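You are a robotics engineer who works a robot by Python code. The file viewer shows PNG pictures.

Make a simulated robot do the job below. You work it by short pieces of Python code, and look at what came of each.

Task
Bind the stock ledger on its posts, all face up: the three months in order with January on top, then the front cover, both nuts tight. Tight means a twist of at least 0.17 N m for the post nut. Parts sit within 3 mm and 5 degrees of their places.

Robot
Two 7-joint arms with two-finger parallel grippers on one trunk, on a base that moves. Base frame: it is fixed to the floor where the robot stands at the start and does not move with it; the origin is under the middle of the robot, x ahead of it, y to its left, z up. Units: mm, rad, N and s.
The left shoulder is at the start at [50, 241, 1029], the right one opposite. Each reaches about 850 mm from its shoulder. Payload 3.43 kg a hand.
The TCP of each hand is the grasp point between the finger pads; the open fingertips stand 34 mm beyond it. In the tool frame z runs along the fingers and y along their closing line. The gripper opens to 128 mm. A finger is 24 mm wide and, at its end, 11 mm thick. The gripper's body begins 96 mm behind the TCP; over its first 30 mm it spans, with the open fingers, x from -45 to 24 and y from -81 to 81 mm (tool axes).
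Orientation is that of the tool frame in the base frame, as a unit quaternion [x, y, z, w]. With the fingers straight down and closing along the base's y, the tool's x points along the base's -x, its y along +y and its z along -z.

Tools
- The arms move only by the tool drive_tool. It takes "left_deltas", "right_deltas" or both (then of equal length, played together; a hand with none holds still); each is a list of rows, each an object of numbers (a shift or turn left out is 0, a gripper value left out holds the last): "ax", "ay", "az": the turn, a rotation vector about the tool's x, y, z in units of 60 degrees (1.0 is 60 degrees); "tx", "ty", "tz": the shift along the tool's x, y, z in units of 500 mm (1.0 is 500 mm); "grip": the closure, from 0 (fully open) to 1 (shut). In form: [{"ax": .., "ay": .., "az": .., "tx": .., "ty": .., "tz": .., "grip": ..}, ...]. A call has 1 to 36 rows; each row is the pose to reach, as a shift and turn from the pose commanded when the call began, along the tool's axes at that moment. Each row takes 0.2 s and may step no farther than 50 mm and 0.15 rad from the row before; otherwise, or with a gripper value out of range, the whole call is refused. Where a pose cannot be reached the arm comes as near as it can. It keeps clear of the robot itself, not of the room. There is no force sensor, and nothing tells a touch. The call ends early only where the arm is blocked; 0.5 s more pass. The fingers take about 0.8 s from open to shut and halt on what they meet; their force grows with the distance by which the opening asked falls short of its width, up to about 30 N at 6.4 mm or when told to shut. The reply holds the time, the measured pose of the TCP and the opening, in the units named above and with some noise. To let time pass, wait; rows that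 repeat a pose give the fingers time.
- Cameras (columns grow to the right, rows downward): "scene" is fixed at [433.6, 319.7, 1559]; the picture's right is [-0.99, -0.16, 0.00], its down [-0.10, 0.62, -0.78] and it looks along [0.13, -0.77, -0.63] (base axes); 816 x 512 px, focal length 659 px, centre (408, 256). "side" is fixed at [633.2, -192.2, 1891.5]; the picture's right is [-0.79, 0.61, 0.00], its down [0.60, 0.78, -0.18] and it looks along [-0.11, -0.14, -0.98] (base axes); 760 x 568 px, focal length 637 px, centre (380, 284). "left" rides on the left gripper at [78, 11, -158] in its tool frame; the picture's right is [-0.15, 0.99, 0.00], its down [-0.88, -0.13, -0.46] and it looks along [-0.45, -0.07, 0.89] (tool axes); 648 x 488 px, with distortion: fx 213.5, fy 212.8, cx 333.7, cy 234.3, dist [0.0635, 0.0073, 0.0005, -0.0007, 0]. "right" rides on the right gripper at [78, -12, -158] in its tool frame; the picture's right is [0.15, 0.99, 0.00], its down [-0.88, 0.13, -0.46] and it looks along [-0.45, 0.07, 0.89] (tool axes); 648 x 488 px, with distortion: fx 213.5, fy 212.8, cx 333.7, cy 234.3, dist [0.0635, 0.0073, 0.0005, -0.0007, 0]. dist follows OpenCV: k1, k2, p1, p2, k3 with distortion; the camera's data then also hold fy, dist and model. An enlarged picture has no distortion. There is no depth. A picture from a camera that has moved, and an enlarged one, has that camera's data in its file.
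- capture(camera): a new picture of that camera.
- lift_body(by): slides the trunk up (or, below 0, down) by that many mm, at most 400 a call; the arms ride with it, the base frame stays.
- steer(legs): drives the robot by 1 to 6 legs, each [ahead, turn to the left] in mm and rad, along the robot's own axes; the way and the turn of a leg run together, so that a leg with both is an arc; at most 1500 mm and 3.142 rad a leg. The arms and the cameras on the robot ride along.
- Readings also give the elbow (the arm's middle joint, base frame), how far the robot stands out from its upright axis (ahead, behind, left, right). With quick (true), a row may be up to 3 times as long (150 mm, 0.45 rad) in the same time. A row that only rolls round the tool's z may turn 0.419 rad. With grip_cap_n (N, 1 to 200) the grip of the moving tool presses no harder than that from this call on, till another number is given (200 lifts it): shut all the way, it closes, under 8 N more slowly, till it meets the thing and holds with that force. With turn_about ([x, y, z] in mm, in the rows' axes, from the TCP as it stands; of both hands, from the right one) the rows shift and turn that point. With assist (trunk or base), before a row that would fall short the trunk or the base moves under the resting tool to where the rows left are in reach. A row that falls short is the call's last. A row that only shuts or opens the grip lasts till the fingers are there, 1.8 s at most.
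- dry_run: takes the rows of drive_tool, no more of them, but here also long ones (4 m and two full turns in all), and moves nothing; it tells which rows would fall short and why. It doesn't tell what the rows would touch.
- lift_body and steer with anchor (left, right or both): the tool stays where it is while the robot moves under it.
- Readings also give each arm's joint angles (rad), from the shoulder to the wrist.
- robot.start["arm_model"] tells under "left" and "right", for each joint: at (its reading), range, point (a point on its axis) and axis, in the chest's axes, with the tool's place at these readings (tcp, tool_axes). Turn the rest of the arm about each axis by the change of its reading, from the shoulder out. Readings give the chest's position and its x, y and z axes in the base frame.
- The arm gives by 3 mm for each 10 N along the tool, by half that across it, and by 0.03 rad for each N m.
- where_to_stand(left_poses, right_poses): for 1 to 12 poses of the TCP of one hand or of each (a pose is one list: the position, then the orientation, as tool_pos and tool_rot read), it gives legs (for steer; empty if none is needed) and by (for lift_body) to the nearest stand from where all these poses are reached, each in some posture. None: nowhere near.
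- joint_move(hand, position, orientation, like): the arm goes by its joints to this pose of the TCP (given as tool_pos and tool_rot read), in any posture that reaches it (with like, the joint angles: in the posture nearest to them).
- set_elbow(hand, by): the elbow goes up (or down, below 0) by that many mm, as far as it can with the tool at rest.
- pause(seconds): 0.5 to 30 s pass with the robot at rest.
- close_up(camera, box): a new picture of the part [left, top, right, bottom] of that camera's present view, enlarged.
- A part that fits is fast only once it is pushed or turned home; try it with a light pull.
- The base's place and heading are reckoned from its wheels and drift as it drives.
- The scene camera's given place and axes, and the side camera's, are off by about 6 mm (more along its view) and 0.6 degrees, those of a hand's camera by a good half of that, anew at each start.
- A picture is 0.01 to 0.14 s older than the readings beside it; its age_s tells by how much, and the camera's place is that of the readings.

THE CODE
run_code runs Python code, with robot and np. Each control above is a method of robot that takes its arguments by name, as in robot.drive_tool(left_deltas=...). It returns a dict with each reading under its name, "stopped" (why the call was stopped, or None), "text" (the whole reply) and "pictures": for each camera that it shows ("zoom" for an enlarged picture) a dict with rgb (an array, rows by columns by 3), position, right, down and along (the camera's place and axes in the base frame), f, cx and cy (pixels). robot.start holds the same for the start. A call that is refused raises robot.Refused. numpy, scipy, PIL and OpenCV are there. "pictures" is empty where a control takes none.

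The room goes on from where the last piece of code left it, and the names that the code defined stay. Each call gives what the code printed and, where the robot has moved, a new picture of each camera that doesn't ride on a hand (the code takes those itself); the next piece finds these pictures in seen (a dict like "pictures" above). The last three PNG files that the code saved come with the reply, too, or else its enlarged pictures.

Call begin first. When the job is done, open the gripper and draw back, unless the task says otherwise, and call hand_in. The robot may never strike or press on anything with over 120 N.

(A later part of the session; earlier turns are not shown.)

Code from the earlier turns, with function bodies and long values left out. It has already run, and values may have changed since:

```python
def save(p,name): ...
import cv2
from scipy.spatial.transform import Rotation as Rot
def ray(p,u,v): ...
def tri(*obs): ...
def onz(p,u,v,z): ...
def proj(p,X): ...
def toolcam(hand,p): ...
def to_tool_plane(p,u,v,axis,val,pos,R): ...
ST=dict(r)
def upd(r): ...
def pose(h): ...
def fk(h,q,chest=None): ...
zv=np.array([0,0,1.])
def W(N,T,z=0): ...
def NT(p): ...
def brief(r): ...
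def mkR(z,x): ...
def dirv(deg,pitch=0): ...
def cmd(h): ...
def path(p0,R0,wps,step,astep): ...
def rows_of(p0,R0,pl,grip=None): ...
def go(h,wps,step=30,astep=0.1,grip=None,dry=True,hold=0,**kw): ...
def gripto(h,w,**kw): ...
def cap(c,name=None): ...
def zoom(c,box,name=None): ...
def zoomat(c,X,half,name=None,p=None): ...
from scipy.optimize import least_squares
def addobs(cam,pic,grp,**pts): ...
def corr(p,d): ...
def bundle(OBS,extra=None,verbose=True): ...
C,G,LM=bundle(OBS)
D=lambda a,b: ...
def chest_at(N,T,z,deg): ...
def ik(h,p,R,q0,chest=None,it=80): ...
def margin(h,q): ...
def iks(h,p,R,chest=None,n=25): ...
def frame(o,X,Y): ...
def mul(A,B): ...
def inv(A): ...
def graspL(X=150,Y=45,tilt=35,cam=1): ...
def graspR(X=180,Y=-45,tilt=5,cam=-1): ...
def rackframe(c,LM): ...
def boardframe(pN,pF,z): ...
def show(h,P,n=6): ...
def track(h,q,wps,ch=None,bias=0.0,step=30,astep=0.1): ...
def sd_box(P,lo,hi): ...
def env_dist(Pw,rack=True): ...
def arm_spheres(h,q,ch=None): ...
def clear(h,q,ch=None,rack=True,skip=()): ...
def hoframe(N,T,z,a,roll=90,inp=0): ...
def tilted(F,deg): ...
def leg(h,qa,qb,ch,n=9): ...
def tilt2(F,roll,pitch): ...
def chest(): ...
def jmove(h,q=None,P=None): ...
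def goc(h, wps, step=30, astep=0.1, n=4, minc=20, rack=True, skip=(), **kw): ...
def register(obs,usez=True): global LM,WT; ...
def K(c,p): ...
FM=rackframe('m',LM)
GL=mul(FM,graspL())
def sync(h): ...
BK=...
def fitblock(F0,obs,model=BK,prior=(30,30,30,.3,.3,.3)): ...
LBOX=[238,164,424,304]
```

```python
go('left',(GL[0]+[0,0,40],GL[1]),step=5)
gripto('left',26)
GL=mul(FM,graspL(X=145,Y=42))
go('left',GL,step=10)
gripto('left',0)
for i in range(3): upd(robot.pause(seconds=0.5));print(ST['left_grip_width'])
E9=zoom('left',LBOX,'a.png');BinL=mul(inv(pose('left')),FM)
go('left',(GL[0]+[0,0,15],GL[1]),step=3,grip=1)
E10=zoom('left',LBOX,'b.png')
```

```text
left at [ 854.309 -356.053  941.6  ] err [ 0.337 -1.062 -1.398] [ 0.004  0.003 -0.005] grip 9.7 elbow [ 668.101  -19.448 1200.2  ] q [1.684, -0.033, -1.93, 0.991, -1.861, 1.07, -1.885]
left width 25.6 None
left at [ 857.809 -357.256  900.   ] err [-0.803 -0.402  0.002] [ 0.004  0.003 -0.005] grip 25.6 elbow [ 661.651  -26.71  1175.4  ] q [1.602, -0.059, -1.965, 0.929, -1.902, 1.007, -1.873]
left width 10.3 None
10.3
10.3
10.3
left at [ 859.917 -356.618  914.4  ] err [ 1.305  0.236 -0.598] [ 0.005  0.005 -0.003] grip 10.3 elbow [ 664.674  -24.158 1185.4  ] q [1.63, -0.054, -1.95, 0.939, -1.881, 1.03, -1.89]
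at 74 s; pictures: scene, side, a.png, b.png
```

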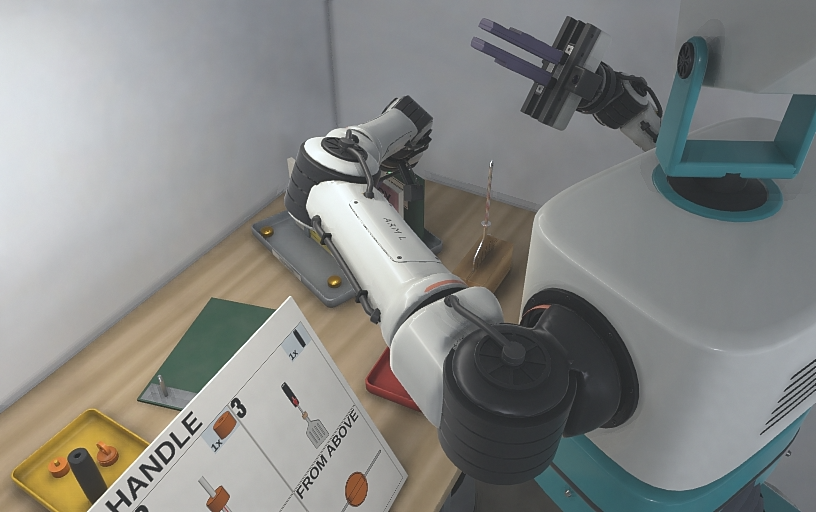

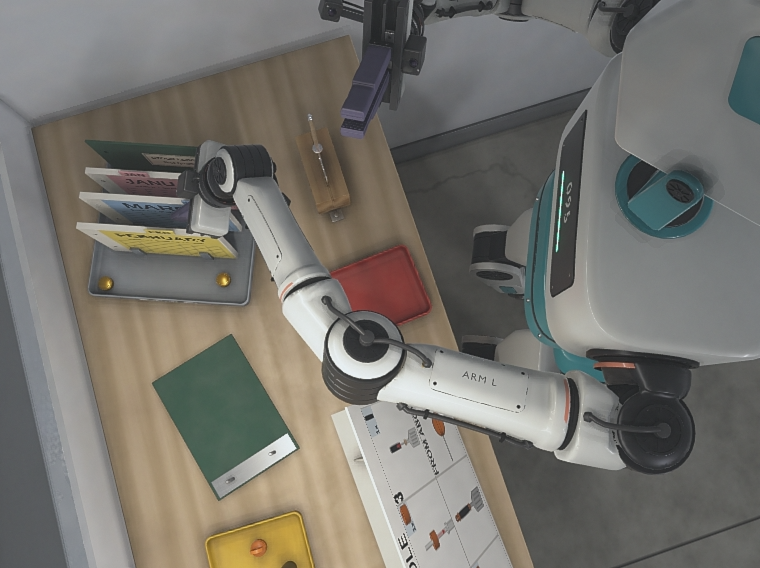

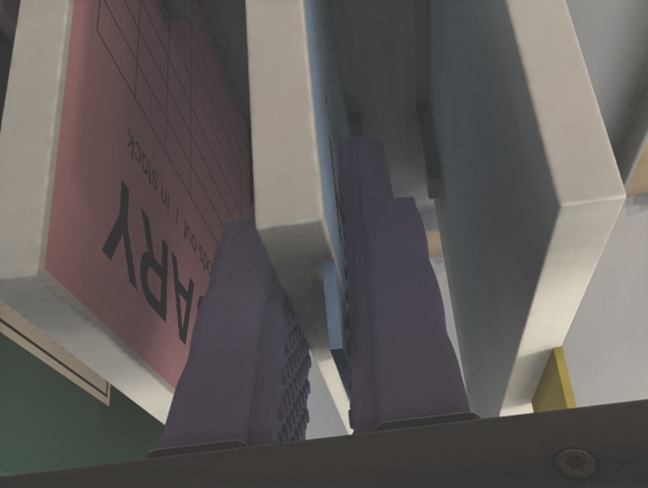

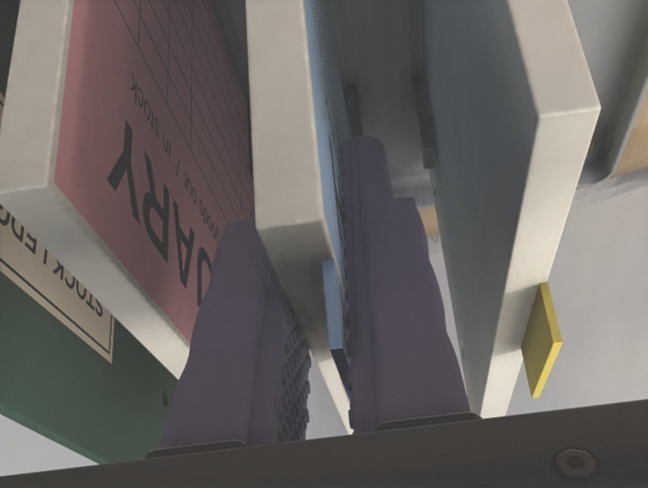

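```python
go('left',(GL[0]+[0,0,55],GL[1]),step=5)
goc('left',(GL[0]+[0,0,190],GL[1]),step=20)
E11=zoom('left',LBOX,'a.png')
def corners(F): return F[1].apply(np.array(list(BK.values()),float))+F[0]
def loadclear(h,B,wps,rack=True):
    p0,R0=cmd(h);best=(1e9,)
    gx,gy=np.meshgrid(np.linspace(-12,207,8),np.linspace(-73,86,6));Pb=np.stack([gx.ravel(),gy.ravel(),0*gx.ravel()],1)
    o='right' if h=='left' else 'left';S,tag=arm_spheres(o,ST[o+'_joint angles']);t,R=pose(o)
    S=np.vstack([S]+[[*(t+R.apply([0,0,z])),25] for z in(20,-20,-60)])
    for P in path(p0,R0,wps,20,0.08):
        F=mul(P,B);X=F[1].apply(Pb)+F[0]
        for k,d in env_dist(X,rack).items():
            if d.min()<best[0]: best=(round(float(d.min())),k)
        d=(np.linalg.norm(X[:,None]-S[None,:,:3],axis=2)-S[:,3]).min()
        if d<best[0]: best=(round(float(d)),'other arm')
    return best
HO=hoframe(745,-235,1280,70,65,0)
HL=mul(HO,inv(BinL));wp=[(W(850,-270,1190),GL[1]*Rot.from_rotvec((GL[1].inv()*HL[1]).as_rotvec()*0.3)),HL]
print(loadclear('left',BinL,wp))
qs=track('left',np.array(ST['left_joint angles']),wp);print(qs[-1],min(clear('left',q) for q in qs))
```

```text
left at [ 859.446 -358.587  955.   ] err [ 0.834 -1.733  0.002] [ 0.005  0.005 -0.003] grip 10.3 elbow [ 663.813  -20.219 1208.7  ] q [1.695, -0.045, -1.932, 0.955, -1.827, 1.07, -1.922]
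left at [ 859.335 -357.672 1087.8  ] err [ 0.723 -0.818 -2.198] grip 10.3 elbow [ 648.652  -16.028 1272.4  ] q [1.89, -0.054, -1.803, 0.883, -1.688, 1.251, -2.091] worst (116, 'spat', 'cam')
(46, 'rack')
[ 1.962  0.986 -1.345  1.776 -1.318  0.833 -1.727] (140, 'sign', 'elbow')
at 79 s; pictures: scene, side, a.png
```

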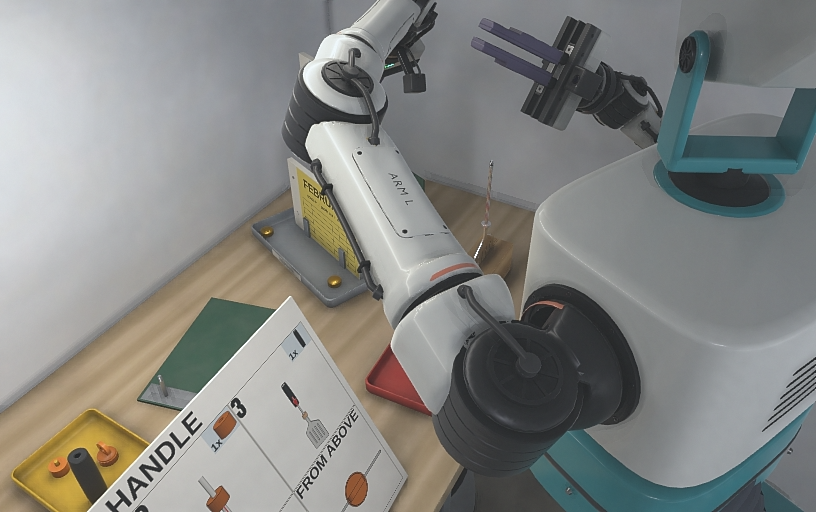

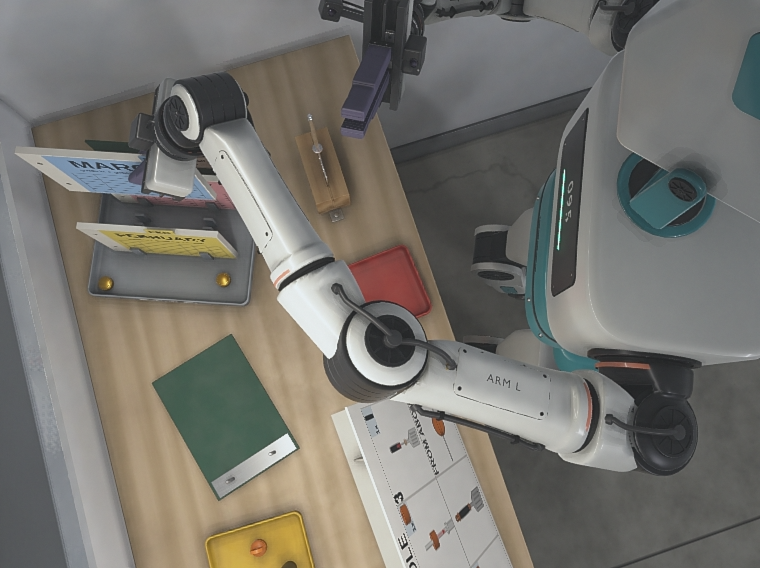

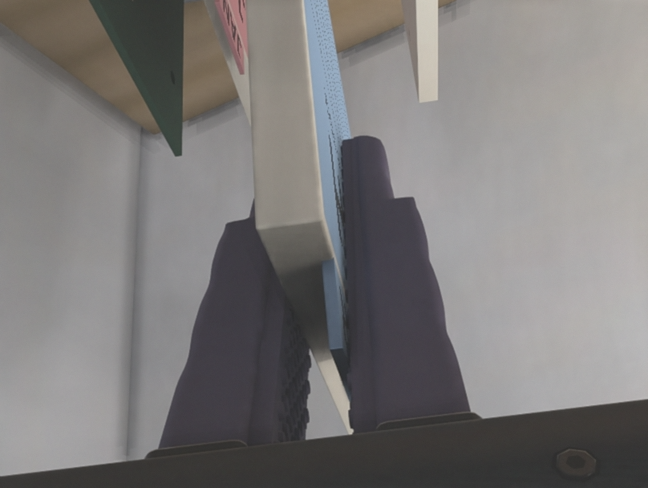

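```python
goc('left',wp,step=20,astep=0.07,n=5)
E12=zoom('left',LBOX,'a.png')
gripto('right',44)
sync('right')
FH=mul(pose('left'),BinL);GR=mul(FH,graspR())
PRE=(GR[0]-GR[1].apply([0,0,90]),GR[1])
goc('right',[(PRE[0]+W(-60,0,0),PRE[1]),PRE],step=20,astep=0.08)
F2=zoom('right',[200,100,460,296],'b.png');F2f=cap('right','c.png')
print({k:proj(K('right',F2),FH[1].apply(v)+FH[0])[0].round().tolist() for k,v in BK.items()})
```

```text
left at [ 805.675 -172.683 1315.4  ] err [ 1.425  0.341 -1.876] grip 10.3 elbow [ 662.314  289.453 1249.1  ] q [1.963, 0.983, -1.34, 1.759, -1.302, 0.843, -1.74] worst (137, 'sign', 'elbow')
right width 44.6 None
right at [ 711.487 -306.586 1241.5  ] err [-0.133  1.805 -0.659] grip 44.6 elbow [ 354.636 -497.929 1004.6  ] q [0.885, 0.414, -0.503, 1.491, -0.634, 0.951, 0.41] worst (51, 'wallR', 'elbow')
{'TLf': [387.0, -151.0], 'TLb': [371.0, -154.0], 'TRf': [329.0, 241.0], 'TRb': [316.0, 239.0], 'BLf': [442.0, -373.0], 'BLb': [412.0, -380.0], 'BRf': [332.0, 314.0], 'BRb': [312.0, 311.0], 'H1': [390.0, -150.0], 'H2': [415.0, -250.0]}
at 87 s; pictures: scene, side, a.png, b.png, c.png
```

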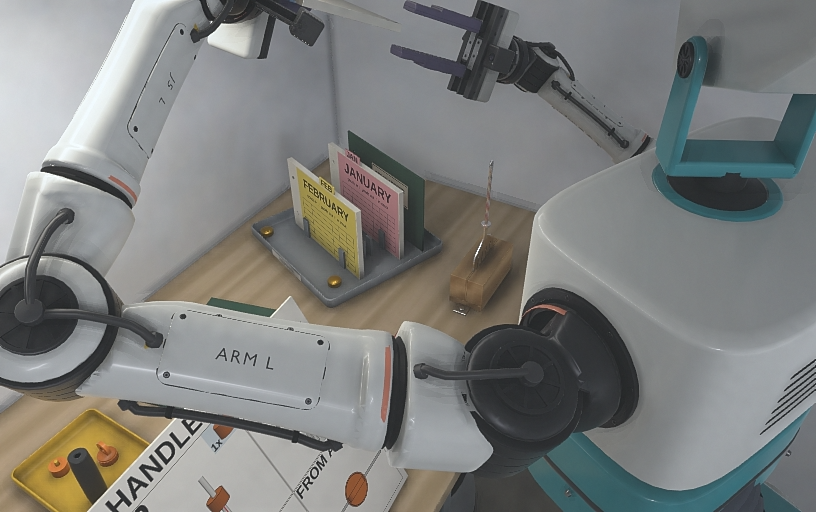

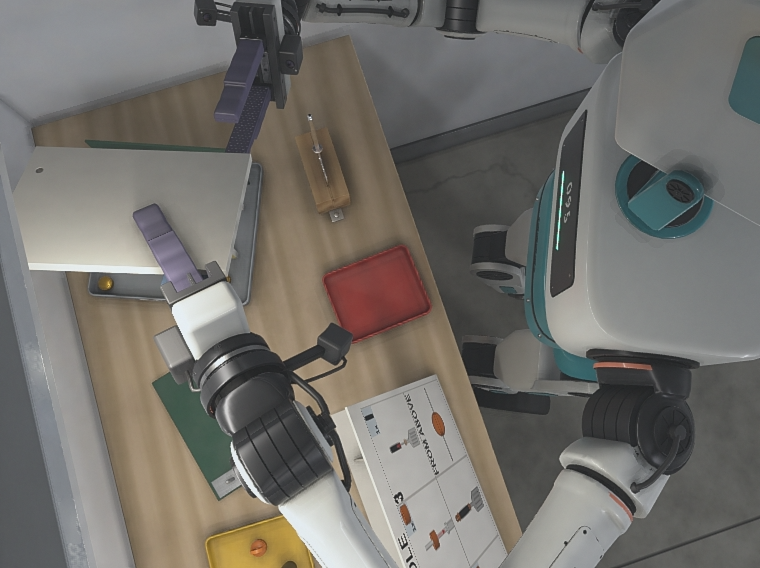

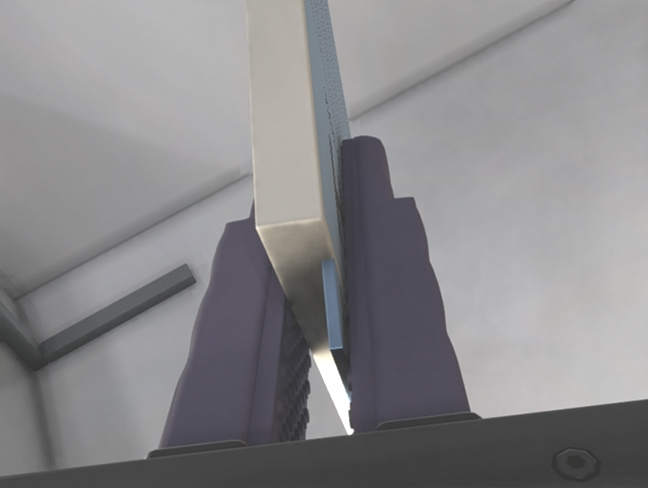

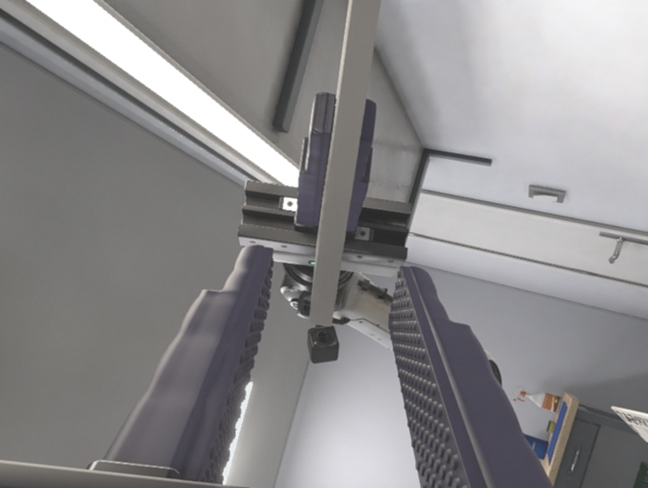

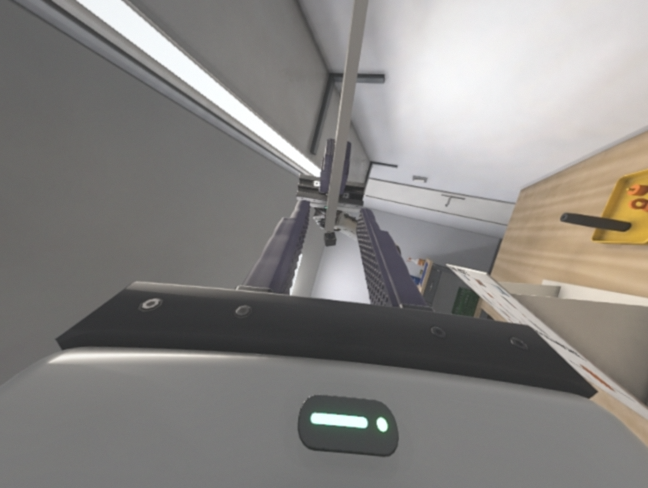

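```python
go('right',GR,step=15)
F3=zoom('right',[200,100,460,296],'a.png')
E13=zoom('left',[200,100,460,296],'b.png')
print(mul(inv(mul(pose('left'),BinL)),pose('right'))[0])
```

```text
right at [ 747.453 -233.648 1279.6  ] err [ 0.326  1.096 -0.18 ] [-0.005  0.001 -0.   ] grip 44.6 elbow [ 398.309 -472.644 1027.3  ] q [1.016, 0.272, -0.62, 1.463, -0.712, 0.784, 0.456]
[179.252 -43.365   0.181]
at 89 s; pictures: scene, side, a.png, b.png
```

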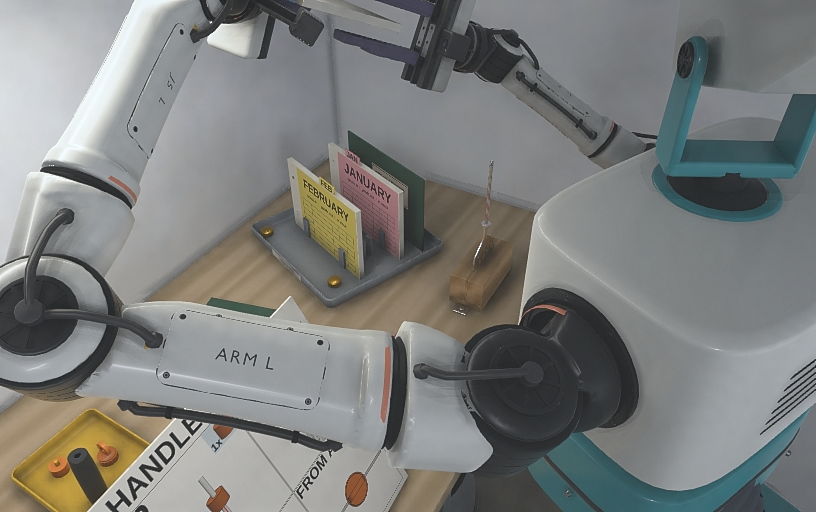

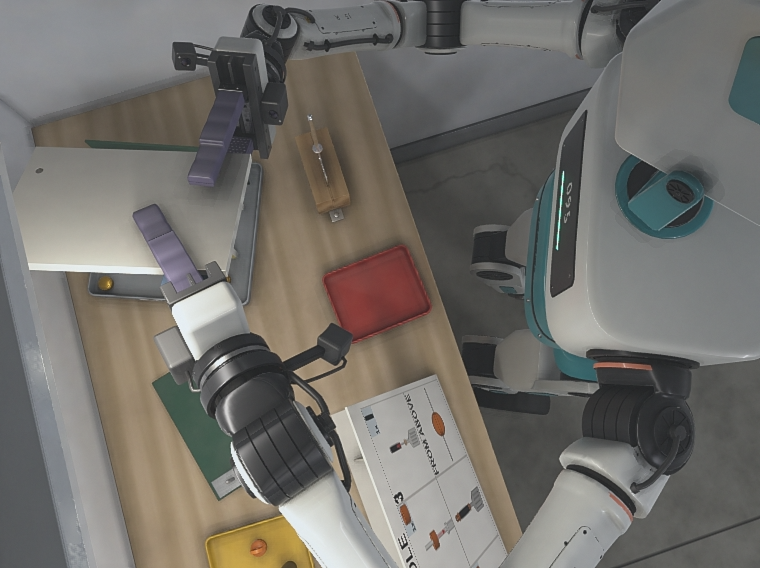

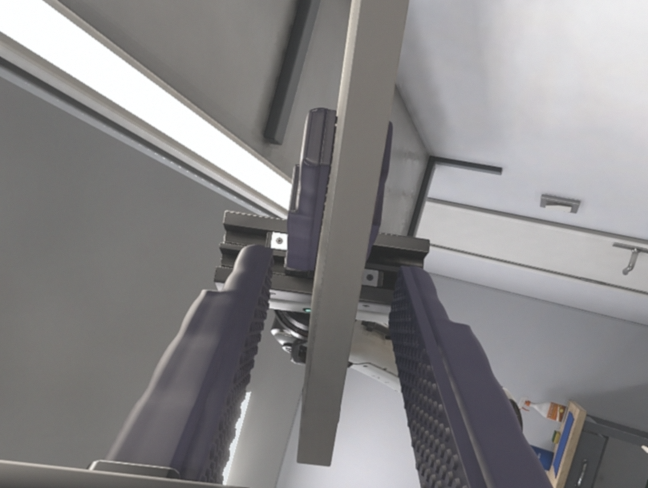

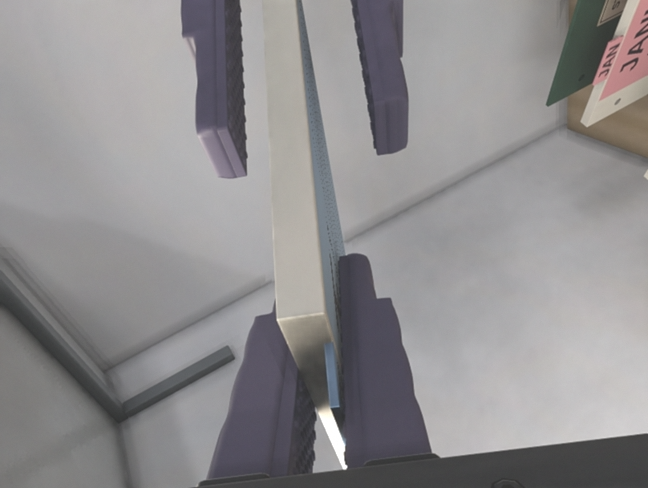

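```python
gripto('right',0);upd(robot.pause(seconds=1.0));print(ST['right_grip_width'])
BinR=mul(inv(pose('right')),mul(pose('left'),BinL))
F4=cap('right','a.png')
gripto('left',26);upd(robot.pause(seconds=0.5))
F5=cap('right','b.png');E14=zoom('left',[200,100,460,296],'c.png');print(ST['right_grip_width'])
```

```text
right width 9.8 None
9.8
left width 25.5 None
9.8
at 93 s; pictures: scene, side, a.png, b.png, c.png
```

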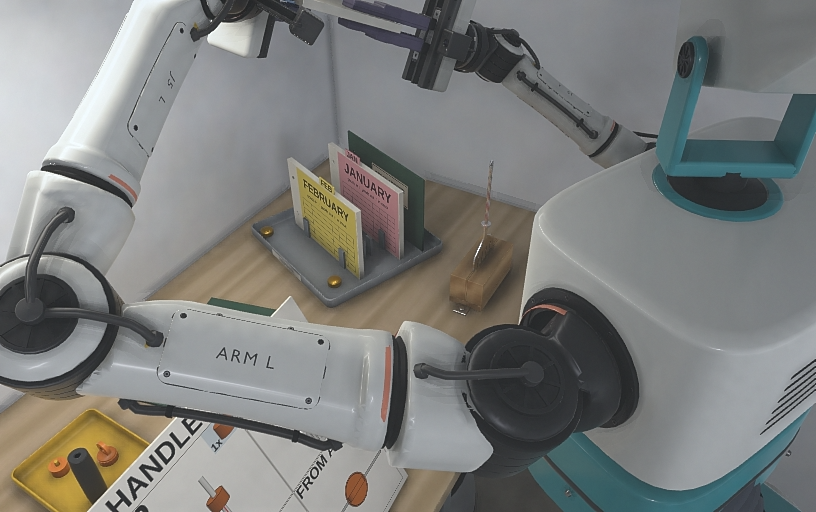

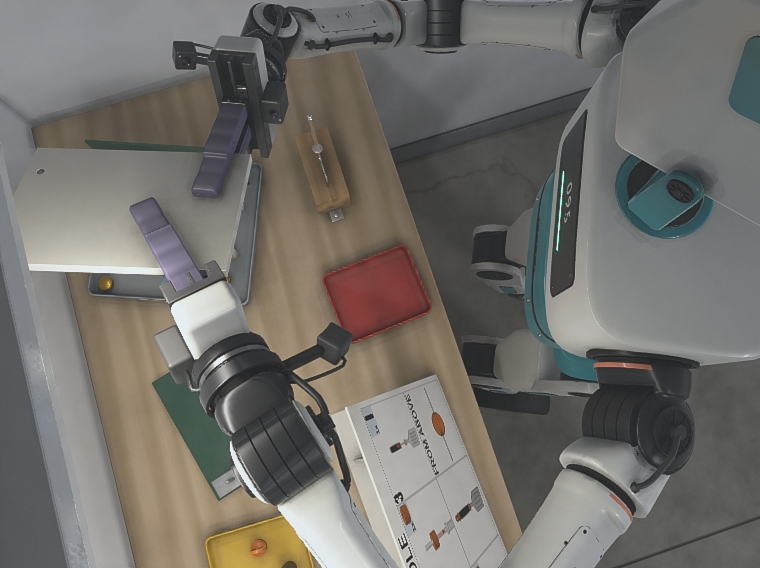

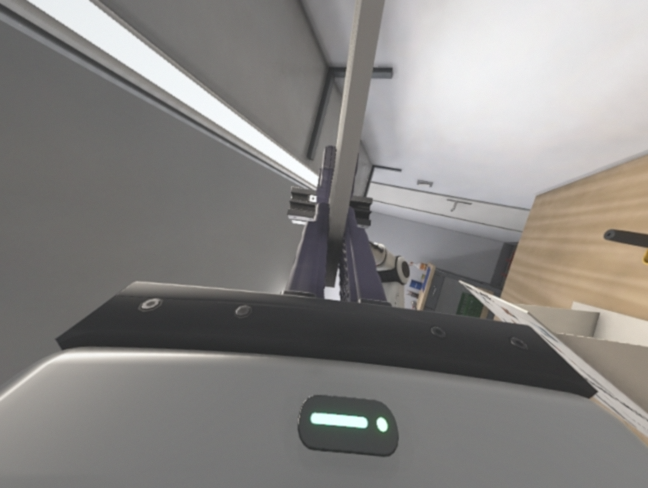

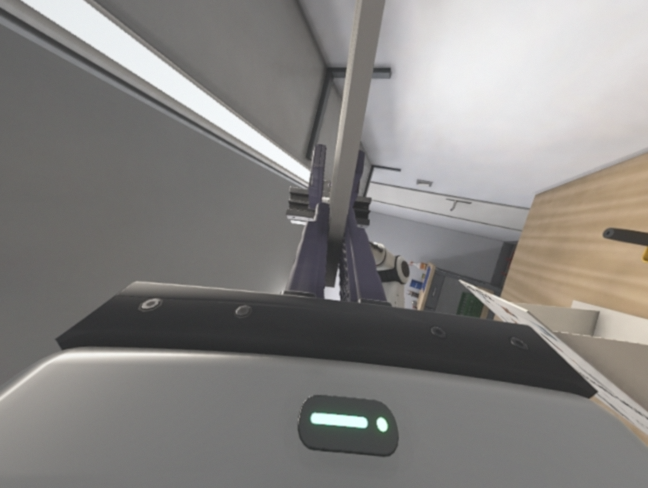

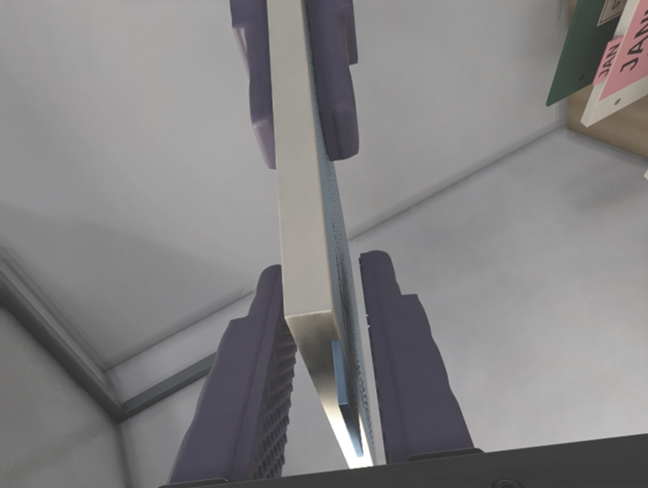

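```python
gripto('left',56)
p,R=cmd('left')
LPARK=(W(790,90,1270),mkR(dirv(-60,55),-dirv(-10)))
goc('left',[(p-R.apply([0,0,100]),R),LPARK],step=25)
BF=boardframe(LM['pN'].copy(),LM['pF'].copy(),LM['pN'][2]+4.5)
INS=mul(tilt2(BF,5.5,2),inv(BinR));print(NT(INS[0]))
MID=(W(790,-190,1220),mkR(dirv(42),-zv))
wp=[MID,(INS[0]+W(-20,0,230),INS[1]),(INS[0]+[0,0,70],INS[1])]
print(loadclear('right',BinR,wp))
qs=track('right',np.array(ST['right_joint angles']),wp+[INS]);print(qs[::4].round(2),qs[-1],[clear('right',q) for q in qs[::3]])
```

```text
left width 55.7 None
left at [ 793.206   92.074 1268.1  ] err [ 3.206  2.074 -1.9  ] grip 55.7 elbow [ 604.091  367.839 1239.6  ] q [2.166, 1.283, -1.285, 1.663, -1.196, 1.78, -2.203] worst (137, 'sign', 'elbow')
[ 893.055 -122.866  847.382]
(60, 'sign')
[[ 1.01  0.3  -0.65  1.5  -0.71  0.71  0.56]
 [ 1.06  0.41 -0.83  1.63 -0.7   0.43  0.96]
 [ 1.26  0.52 -1.12  1.72 -0.62  0.16  1.38]
 [ 1.55  0.55 -1.44  1.74 -0.4   0.    1.71]
 [ 1.69  0.5  -1.61  1.72 -0.17 -0.06  1.94]
 [ 1.48  0.41 -1.49  1.71 -0.1  -0.23  2.04]
 [ 1.28  0.29 -1.37  1.66 -0.07 -0.38  2.17]
 [ 1.11  0.14 -1.25  1.58 -0.07 -0.49  2.31]
 [ 0.95  0.02 -1.15  1.44 -0.13 -0.49  2.44]
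 [ 0.71 -0.1  -1.01  1.16 -0.47 -0.2   2.48]
 [ 0.52 -0.35 -0.54  0.75 -0.77  0.22  2.22]] [ 0.521 -0.354 -0.538  0.755 -0.769  0.224  2.225] [(74, 'spat', 'fore'), (71, 'wallR', 'elbow'), (48, 'wallR', 'elbow'), (29, 'wallR', 'elbow'), (24, 'wallR', 'elbow'), (31, 'wallR', 'elbow'), (42, 'wallR', 'elbow'), (60, 'wallR', 'elbow'), (59, 'spat', 'fore'), (51, 'spat', 'fore'), (56, 'spat', 'fore'), (67, 'spat', 'fore'), (64, 'blk', 'fore'), (31, 'table', 'body')]
at 97 s; pictures: scene, side
```

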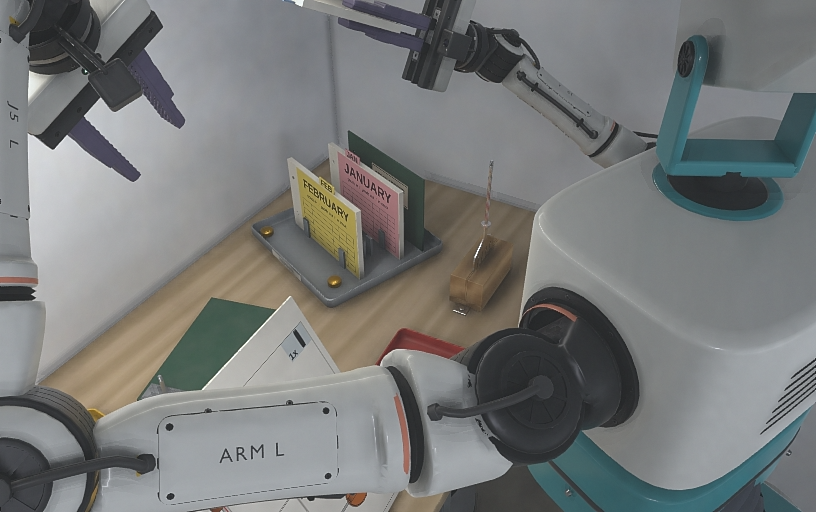

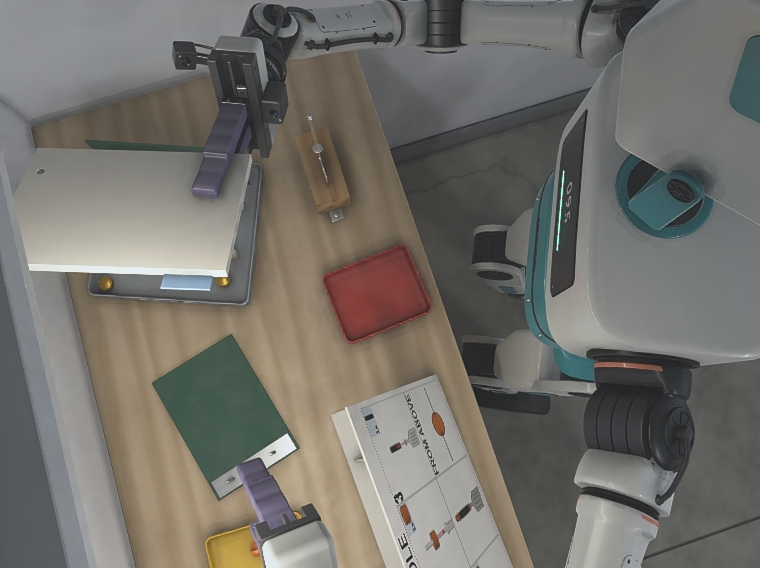

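```python
MID=(W(830,-160,1220),mkR(dirv(40),-zv))
wp=[MID,(INS[0]+W(-10,0,230),INS[1])]
print(loadclear('right',BinR,wp))
goc('right',wp,step=20,astep=0.1,n=4)
F6=cap('right','a.png')
```

```text
(78, 'sign')
right at [ 883.275 -121.843 1075.5  ] err [ 0.22   1.024 -1.882] grip 9.8 elbow [ 439.776 -392.46  1011.5  ] q [0.99, -0.002, -1.126, 1.442, -0.03, -0.529, 2.358] worst (47, 'wallR', 'elbow')
at 109 s; pictures: scene, side, a.png
```

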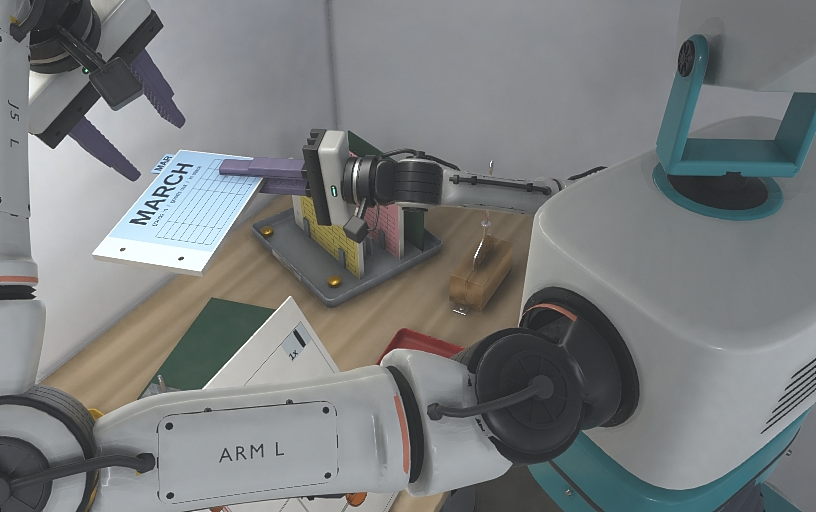

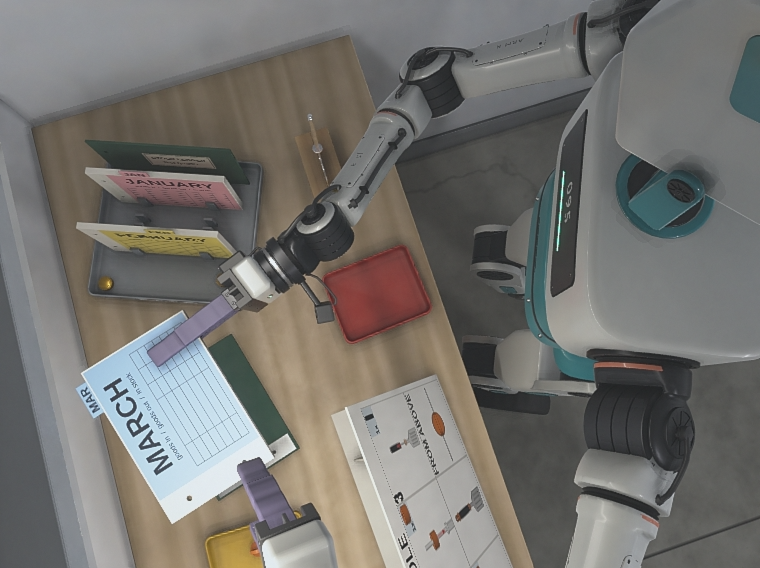

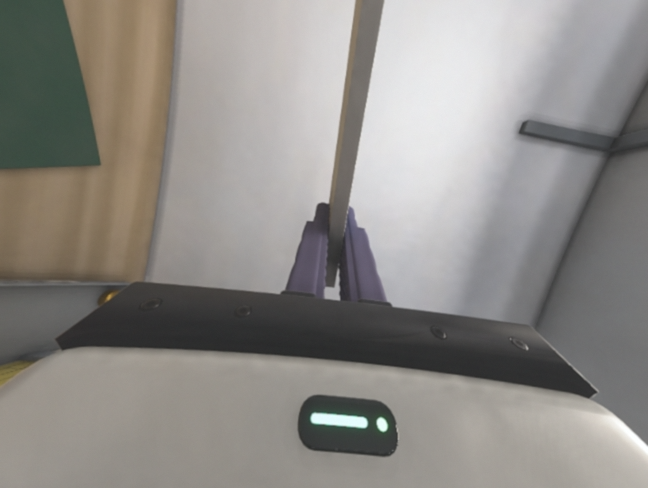

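```python
pv=BF[1].apply([1,0,0]);ev=BF[1].apply([0,1,0])
goc('right',(INS[0]+[0,0,35]+25*pv,INS[1]),step=15,n=3,minc=10)
S4=zoom('side',[120,320,320,540],'a.png')
S5=zoom('scene',[110,250,330,420],'b.png')
```

```text
right at [ 898.223 -147.955  881.9  ] err [-1.086 -0.884 -0.482] grip 9.8 elbow [ 389.474 -311.277  933.5  ] q [0.618, -0.188, -0.81, 0.916, -0.435, 0.061, 2.224] worst (23, 'blk', 'fore')
at 114 s; pictures: scene, side, a.png, b.png
```

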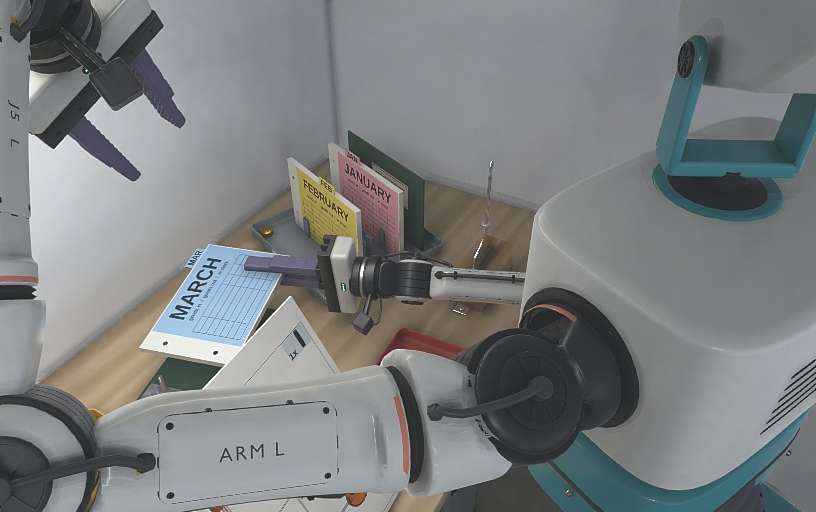

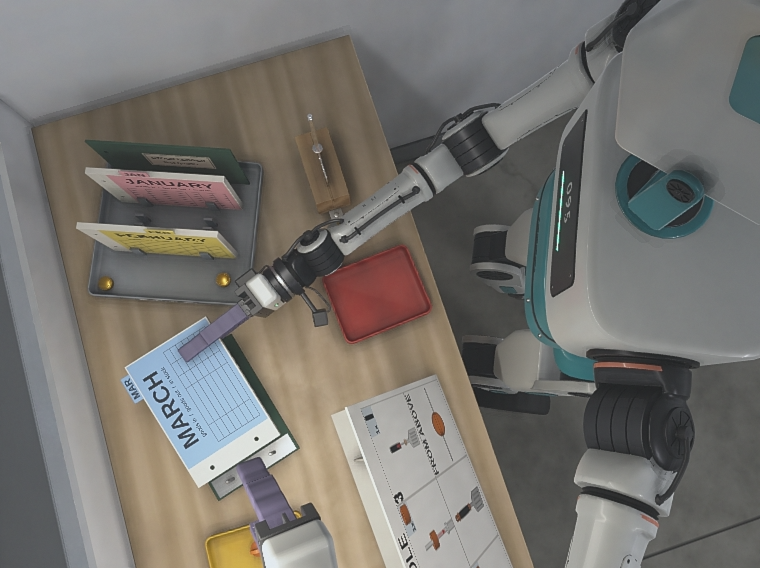

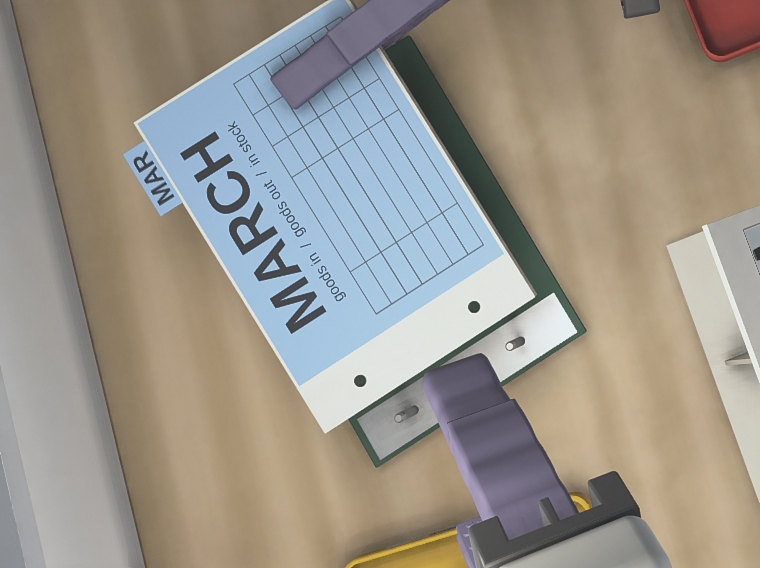

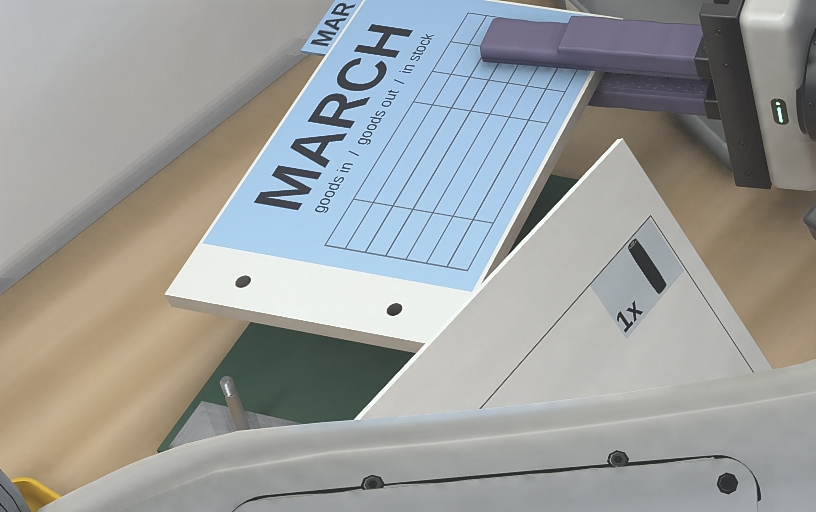

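```python
Fp=mul(pose('right'),BinR)
oS4=dict(H1=(360,381),H2=(474,307),TLf=(326,432),BLf=(537,299),TRf=(134,123));oS5=dict(H1=(243,281),H2=(394,309),TLf=(165,295),TLb=(169,305),BRf=(622,17))
Fb=fitblock(Fp,[('side',S4,oS4),('scene',S5,oS5)])
print('posts',proj(K('side',S4),LM['pN']),proj(K('side',S4),LM['pF']),proj(K('scene',S5),LM['pF']))
rel=mul(inv(BF),Fb);print(rel[0],np.degrees(rel[1].as_rotvec()))
mid=(LM['pN']+LM['pF'])/2
LOBS=(np.array([*(mid+72*ev-11*pv*(-1))[:2],945.]),mkR(-zv,-ev))
print(NT(LOBS[0]+LOBS[1].apply([78,11,-158])),NT(mid))
gripto('left',128)
goc('left',[(LOBS[0]+W(-40,0,150),LOBS[1]),LOBS],step=25)
G1=zoomat('left',mid,62,'a.png')
```

```text
shift [ 2.797  0.006 -2.661] rot deg [-0.314  0.622  0.678] res [ 2.2  2.4  1.7  1.5 -0.3 -0.3 -4.  -4.2 -0.  -0.4 -2.2  2.3 -1.1  0.2  1.5 -2.7  4.  -0.8 -0.8  0.2]
posts [[509.4   346.139]] [[398.345 417.765]] [[225.458 379.317]]
[28.637 -1.727 31.169] [-2.668 -5.105  0.747]
[ 884.273   59.085 1103.   ] [890.082  60.586 826.981]
left width 127.9 None
left at [964.718  65.571 942.5  ] err [ 2.174 -2.376 -2.5  ] grip 127.9 elbow [ 701.244  212.844 1179.6  ] q [1.63, 0.745, -1.679, 0.878, -1.489, 1.55, -2.314] worst (67, 'sign', 'elbow')
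at 120 s; pictures: scene, side, a.png
```

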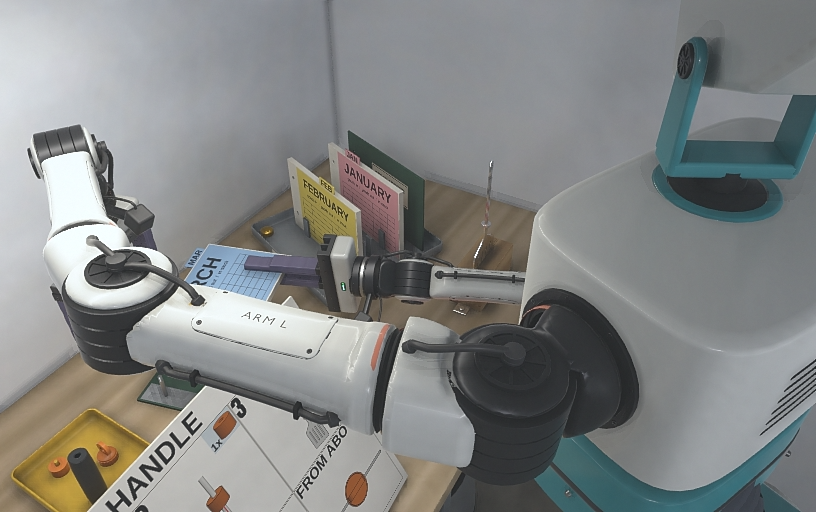

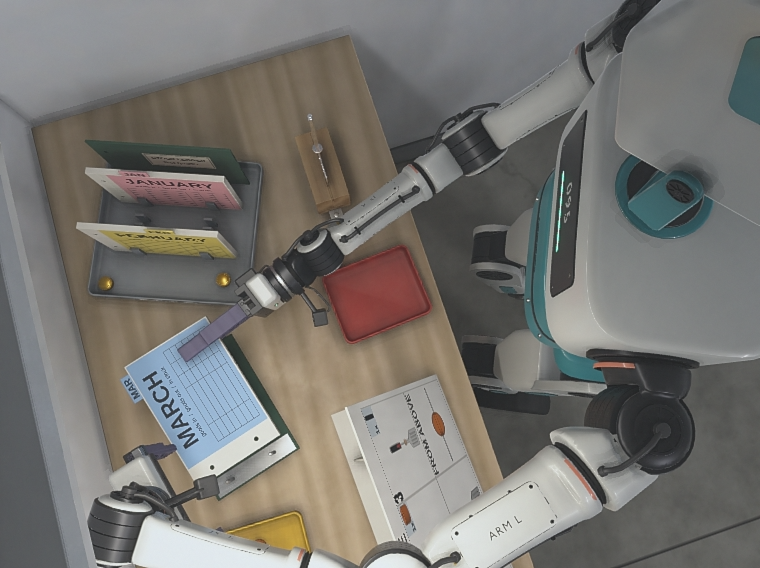

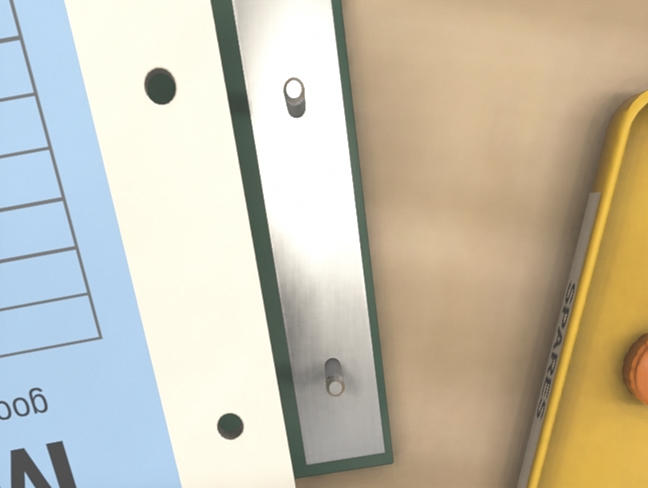

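```python
G2=zoomat('left',mid+10*pv,47,'a.png')
S6=zoom('side',[190,415,316,510],'b.png')
def holes(p,guess,rad):
    g=cv2.cvtColor(p['rgb'],cv2.COLOR_RGB2GRAY).astype(float);out=[]
    for u,v in guess:
        c=np.array([u,v],float)
        for it in range(3):
            P=[]
            for a in np.linspace(0,2*np.pi,48,endpoint=False):
                rr=np.linspace(rad*1.55,rad*0.4,80);xs=c[0]+rr*np.cos(a);ys=c[1]+rr*np.sin(a)
                from scipy.ndimage import map_coordinates as mc
                pr=mc(g,[ys,xs],order=1,mode='nearest');bg=np.median(pr[:8]);dv=np.abs(pr-bg)
                if dv.max()<18: continue
                i=np.argmax(dv>max(14,0.4*dv.max()));P.append([xs[i],ys[i]])
            P=np.array(P,np.float32);e=cv2.fitEllipse(P);c=np.array(e[0])
        out.append((round(float(c[0]),1),round(float(c[1]),1)));print('hole',out[-1],np.round(e[1],1),len(P))
    return out
for c,p in(('left',G2),('side',S6)):
    print(c,p['f'],{k:proj(K(c,p),Fb[1].apply(BK[k])+Fb[0])[0].round(1).tolist() for k in('H1','H2')},{k:proj(K(c,p),LM[k])[0].round(1).tolist() for k in('pN','pF')})
```

```text
left 1126.7 {'H1': [255.9, 467.2], 'H2': [159.7, 4.8]} {'pN': [330.2, 21.6], 'pF': [385.2, 421.1]}
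side 3807.1 {'H1': [141.3, 319.9], 'H2': [404.3, 146.4]} {'pN': [482.3, 233.5], 'pF': [225.1, 399.4]}
at 120 s; pictures: a.png, b.png
```

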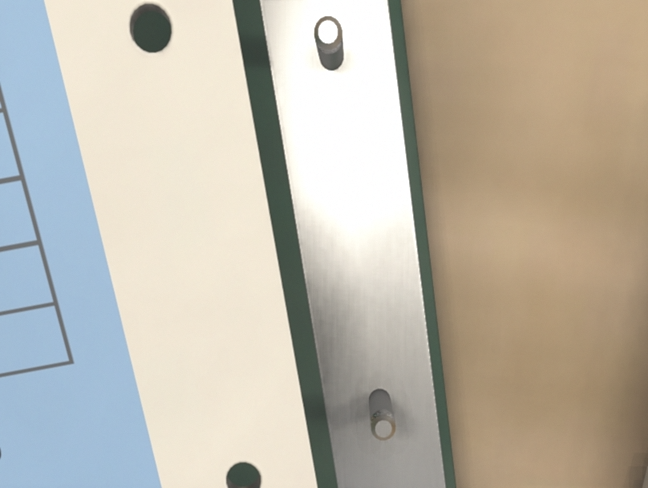

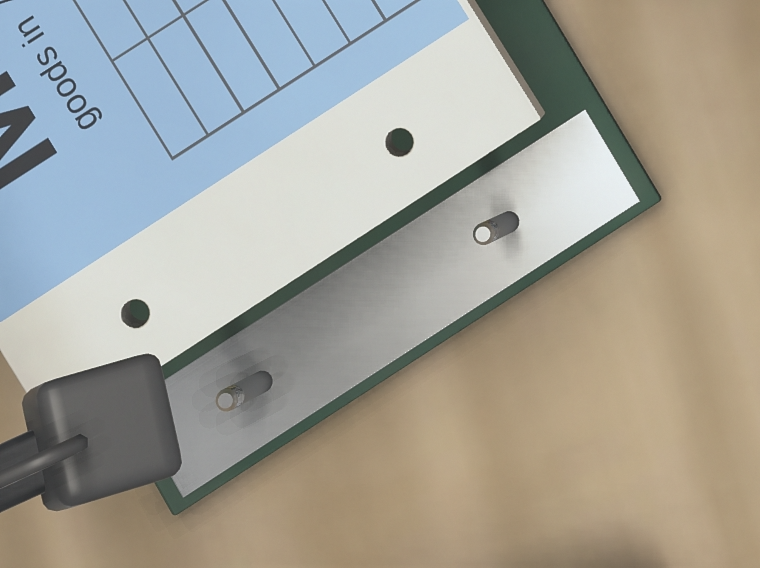

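```python
hG=holes(G1,[(160,86),(230,426)],15);hS=holes(S6,[(399,142),(135,313)],14)
def viewfix(c,p,pts,sig=(3,3,2,2,2,2)):
    q=K(c,p);X=np.array([LM[k] for k in pts]);uv=np.array(list(pts.values()),float)
    f=lambda d:np.r_[(proj(corr(q,d),X)-uv).ravel(),d/np.array(sig)]
    s=least_squares(f,np.zeros(6));print('viewfix',c,s.x.round(2),f(s.x)[:-6].round(1));return s.x
def asw(p,q):  # picture p with the pose of q
    o=dict(p)
    for k in('position','right','down','along'): o[k]=q[k]
    return o
dL=viewfix('left',G2,dict(pN=(328,32),pF=(384,428)));camL=corr(K('left',G2),dL)
dS=viewfix('side',S6,dict(pN=(483,233),pF=(225,400)),(2,2,1,.1,.1,.1));camS=corr(K('side',S6),dS)
dC=viewfix('scene',S5,dict(pF=(225,380)),(2,2,1,.1,.1,.1));camC=corr(K('scene',S5),dC)
print('check G1 posts',proj(asw(G1,camL),np.array([LM['pN'],LM['pF']])))
print('H2',*tri((asw(G1,camL),*hG[0]),(asw(S6,camS),*hS[0]),(asw(S5,camC),394,309)))
print('H1',*tri((asw(G1,camL),*hG[1]),(asw(S6,camS),*hS[1]),(asw(S5,camC),243,281)))
def mkBK(e=14,w=219,h=73.5,t=4.8): return dict(TLf=(-e,h,t),TLb=(-e,h,-t),TRf=(w-e,h,t),TRb=(w-e,h,-t),BLf=(-e,-h,t),BLb=(-e,-h,-t),BRf=(w-e,-h,t),BRb=(w-e,-h,-t),H1=(0,40,t),H2=(0,-40,t))
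def fit2(F0,obs,dims=None,free=False,prior=(30,30,30,30,30,30)):
    dims=np.array(dims if dims is not None else DIM,float)
    def Fx(x): return F0[0]+F0[1].apply(x[:3]),F0[1]*Rot.from_rotvec(x[3:6]*1e-2)
    def res(x):
        F=Fx(x);m=mkBK(*(dims+x[6:]))
        return np.concatenate([(proj(p,F[1].apply(np.array([m[k] for k in pts],float))+F[0])-np.array(list(pts.values()))).ravel() for p,pts in obs]+[x[:6]/np.array(prior),x[6:]/(3 if free else 1e-3)])
    s=least_squares(res,np.zeros(10),loss='soft_l1',f_scale=2,x_scale='jac');F=Fx(s.x);rel=mul(inv(BF),F)
    print('rel to posts',rel[0].round(2),np.degrees(rel[1].as_rotvec()).round(2),'dims',(dims+s.x[6:]).round(1),'res',res(s.x)[:-10].round(1));return F
DIM=(14,219,73.5,4.8)
Fb=fit2(Fb,[(asw(G1,camL),dict(H2=hG[0],H1=hG[1])),(asw(S6,camS),dict(H2=hS[0],H1=hS[1],BLf=(539,118))),(asw(S4,camS),oS4),(asw(S5,camC),oS5)],free=True)
print(mul(inv(Fb),pose('right'))[0])
```

```text
hole (159.9, 85.7) [31.3 37.4] 48
hole (229.9, 425.9) [26.1 26.7] 48
hole (399.1, 141.9) [28.  28.8] 48
hole (135.0, 313.1) [28.4 29. ] 48
viewfix left [ 0.36 -1.24 -1.13  0.27 -0.22  0.53] [ 0.3 -0.2 -0.4  0.2]
viewfix side [-0.11  0.04  0.18  0.    0.    0.  ] [-0.4  0.6  0.4 -0.5]
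viewfix scene [ 0.19 -0.3   0.03  0.    0.    0.  ] [ 0. -0.]
check G1 posts [[294.092  89.008]
 [335.691 387.404]]
H2 [ 816.367 -266.305  867.018] [0.1, 0.2, 0.2]
H1 [ 895.738 -272.909  864.3  ] [0.1, 0.2, 0.2]
rel to posts [30.88 -0.84 30.47] [-2.58 -6.19  0.27] dims [ 14.9 218.4  73.5   3.6] res [ 0.2 -0.9  0.5  0.2  0.1 -0.4  0.2 -0.7  0.6  1.1 -0.5 -0.8 -0.5 -0.6 -1.4  0.6 -2.9 -2.2 -0.6 -0.3 -0.6  0.9 -0.6  0.  -0.5  0.3  0.9 -0.4 -0.5  0.4]
[173.453 -45.017   0.558]
at 120 s; pictures: none, as the robot has not moved
```

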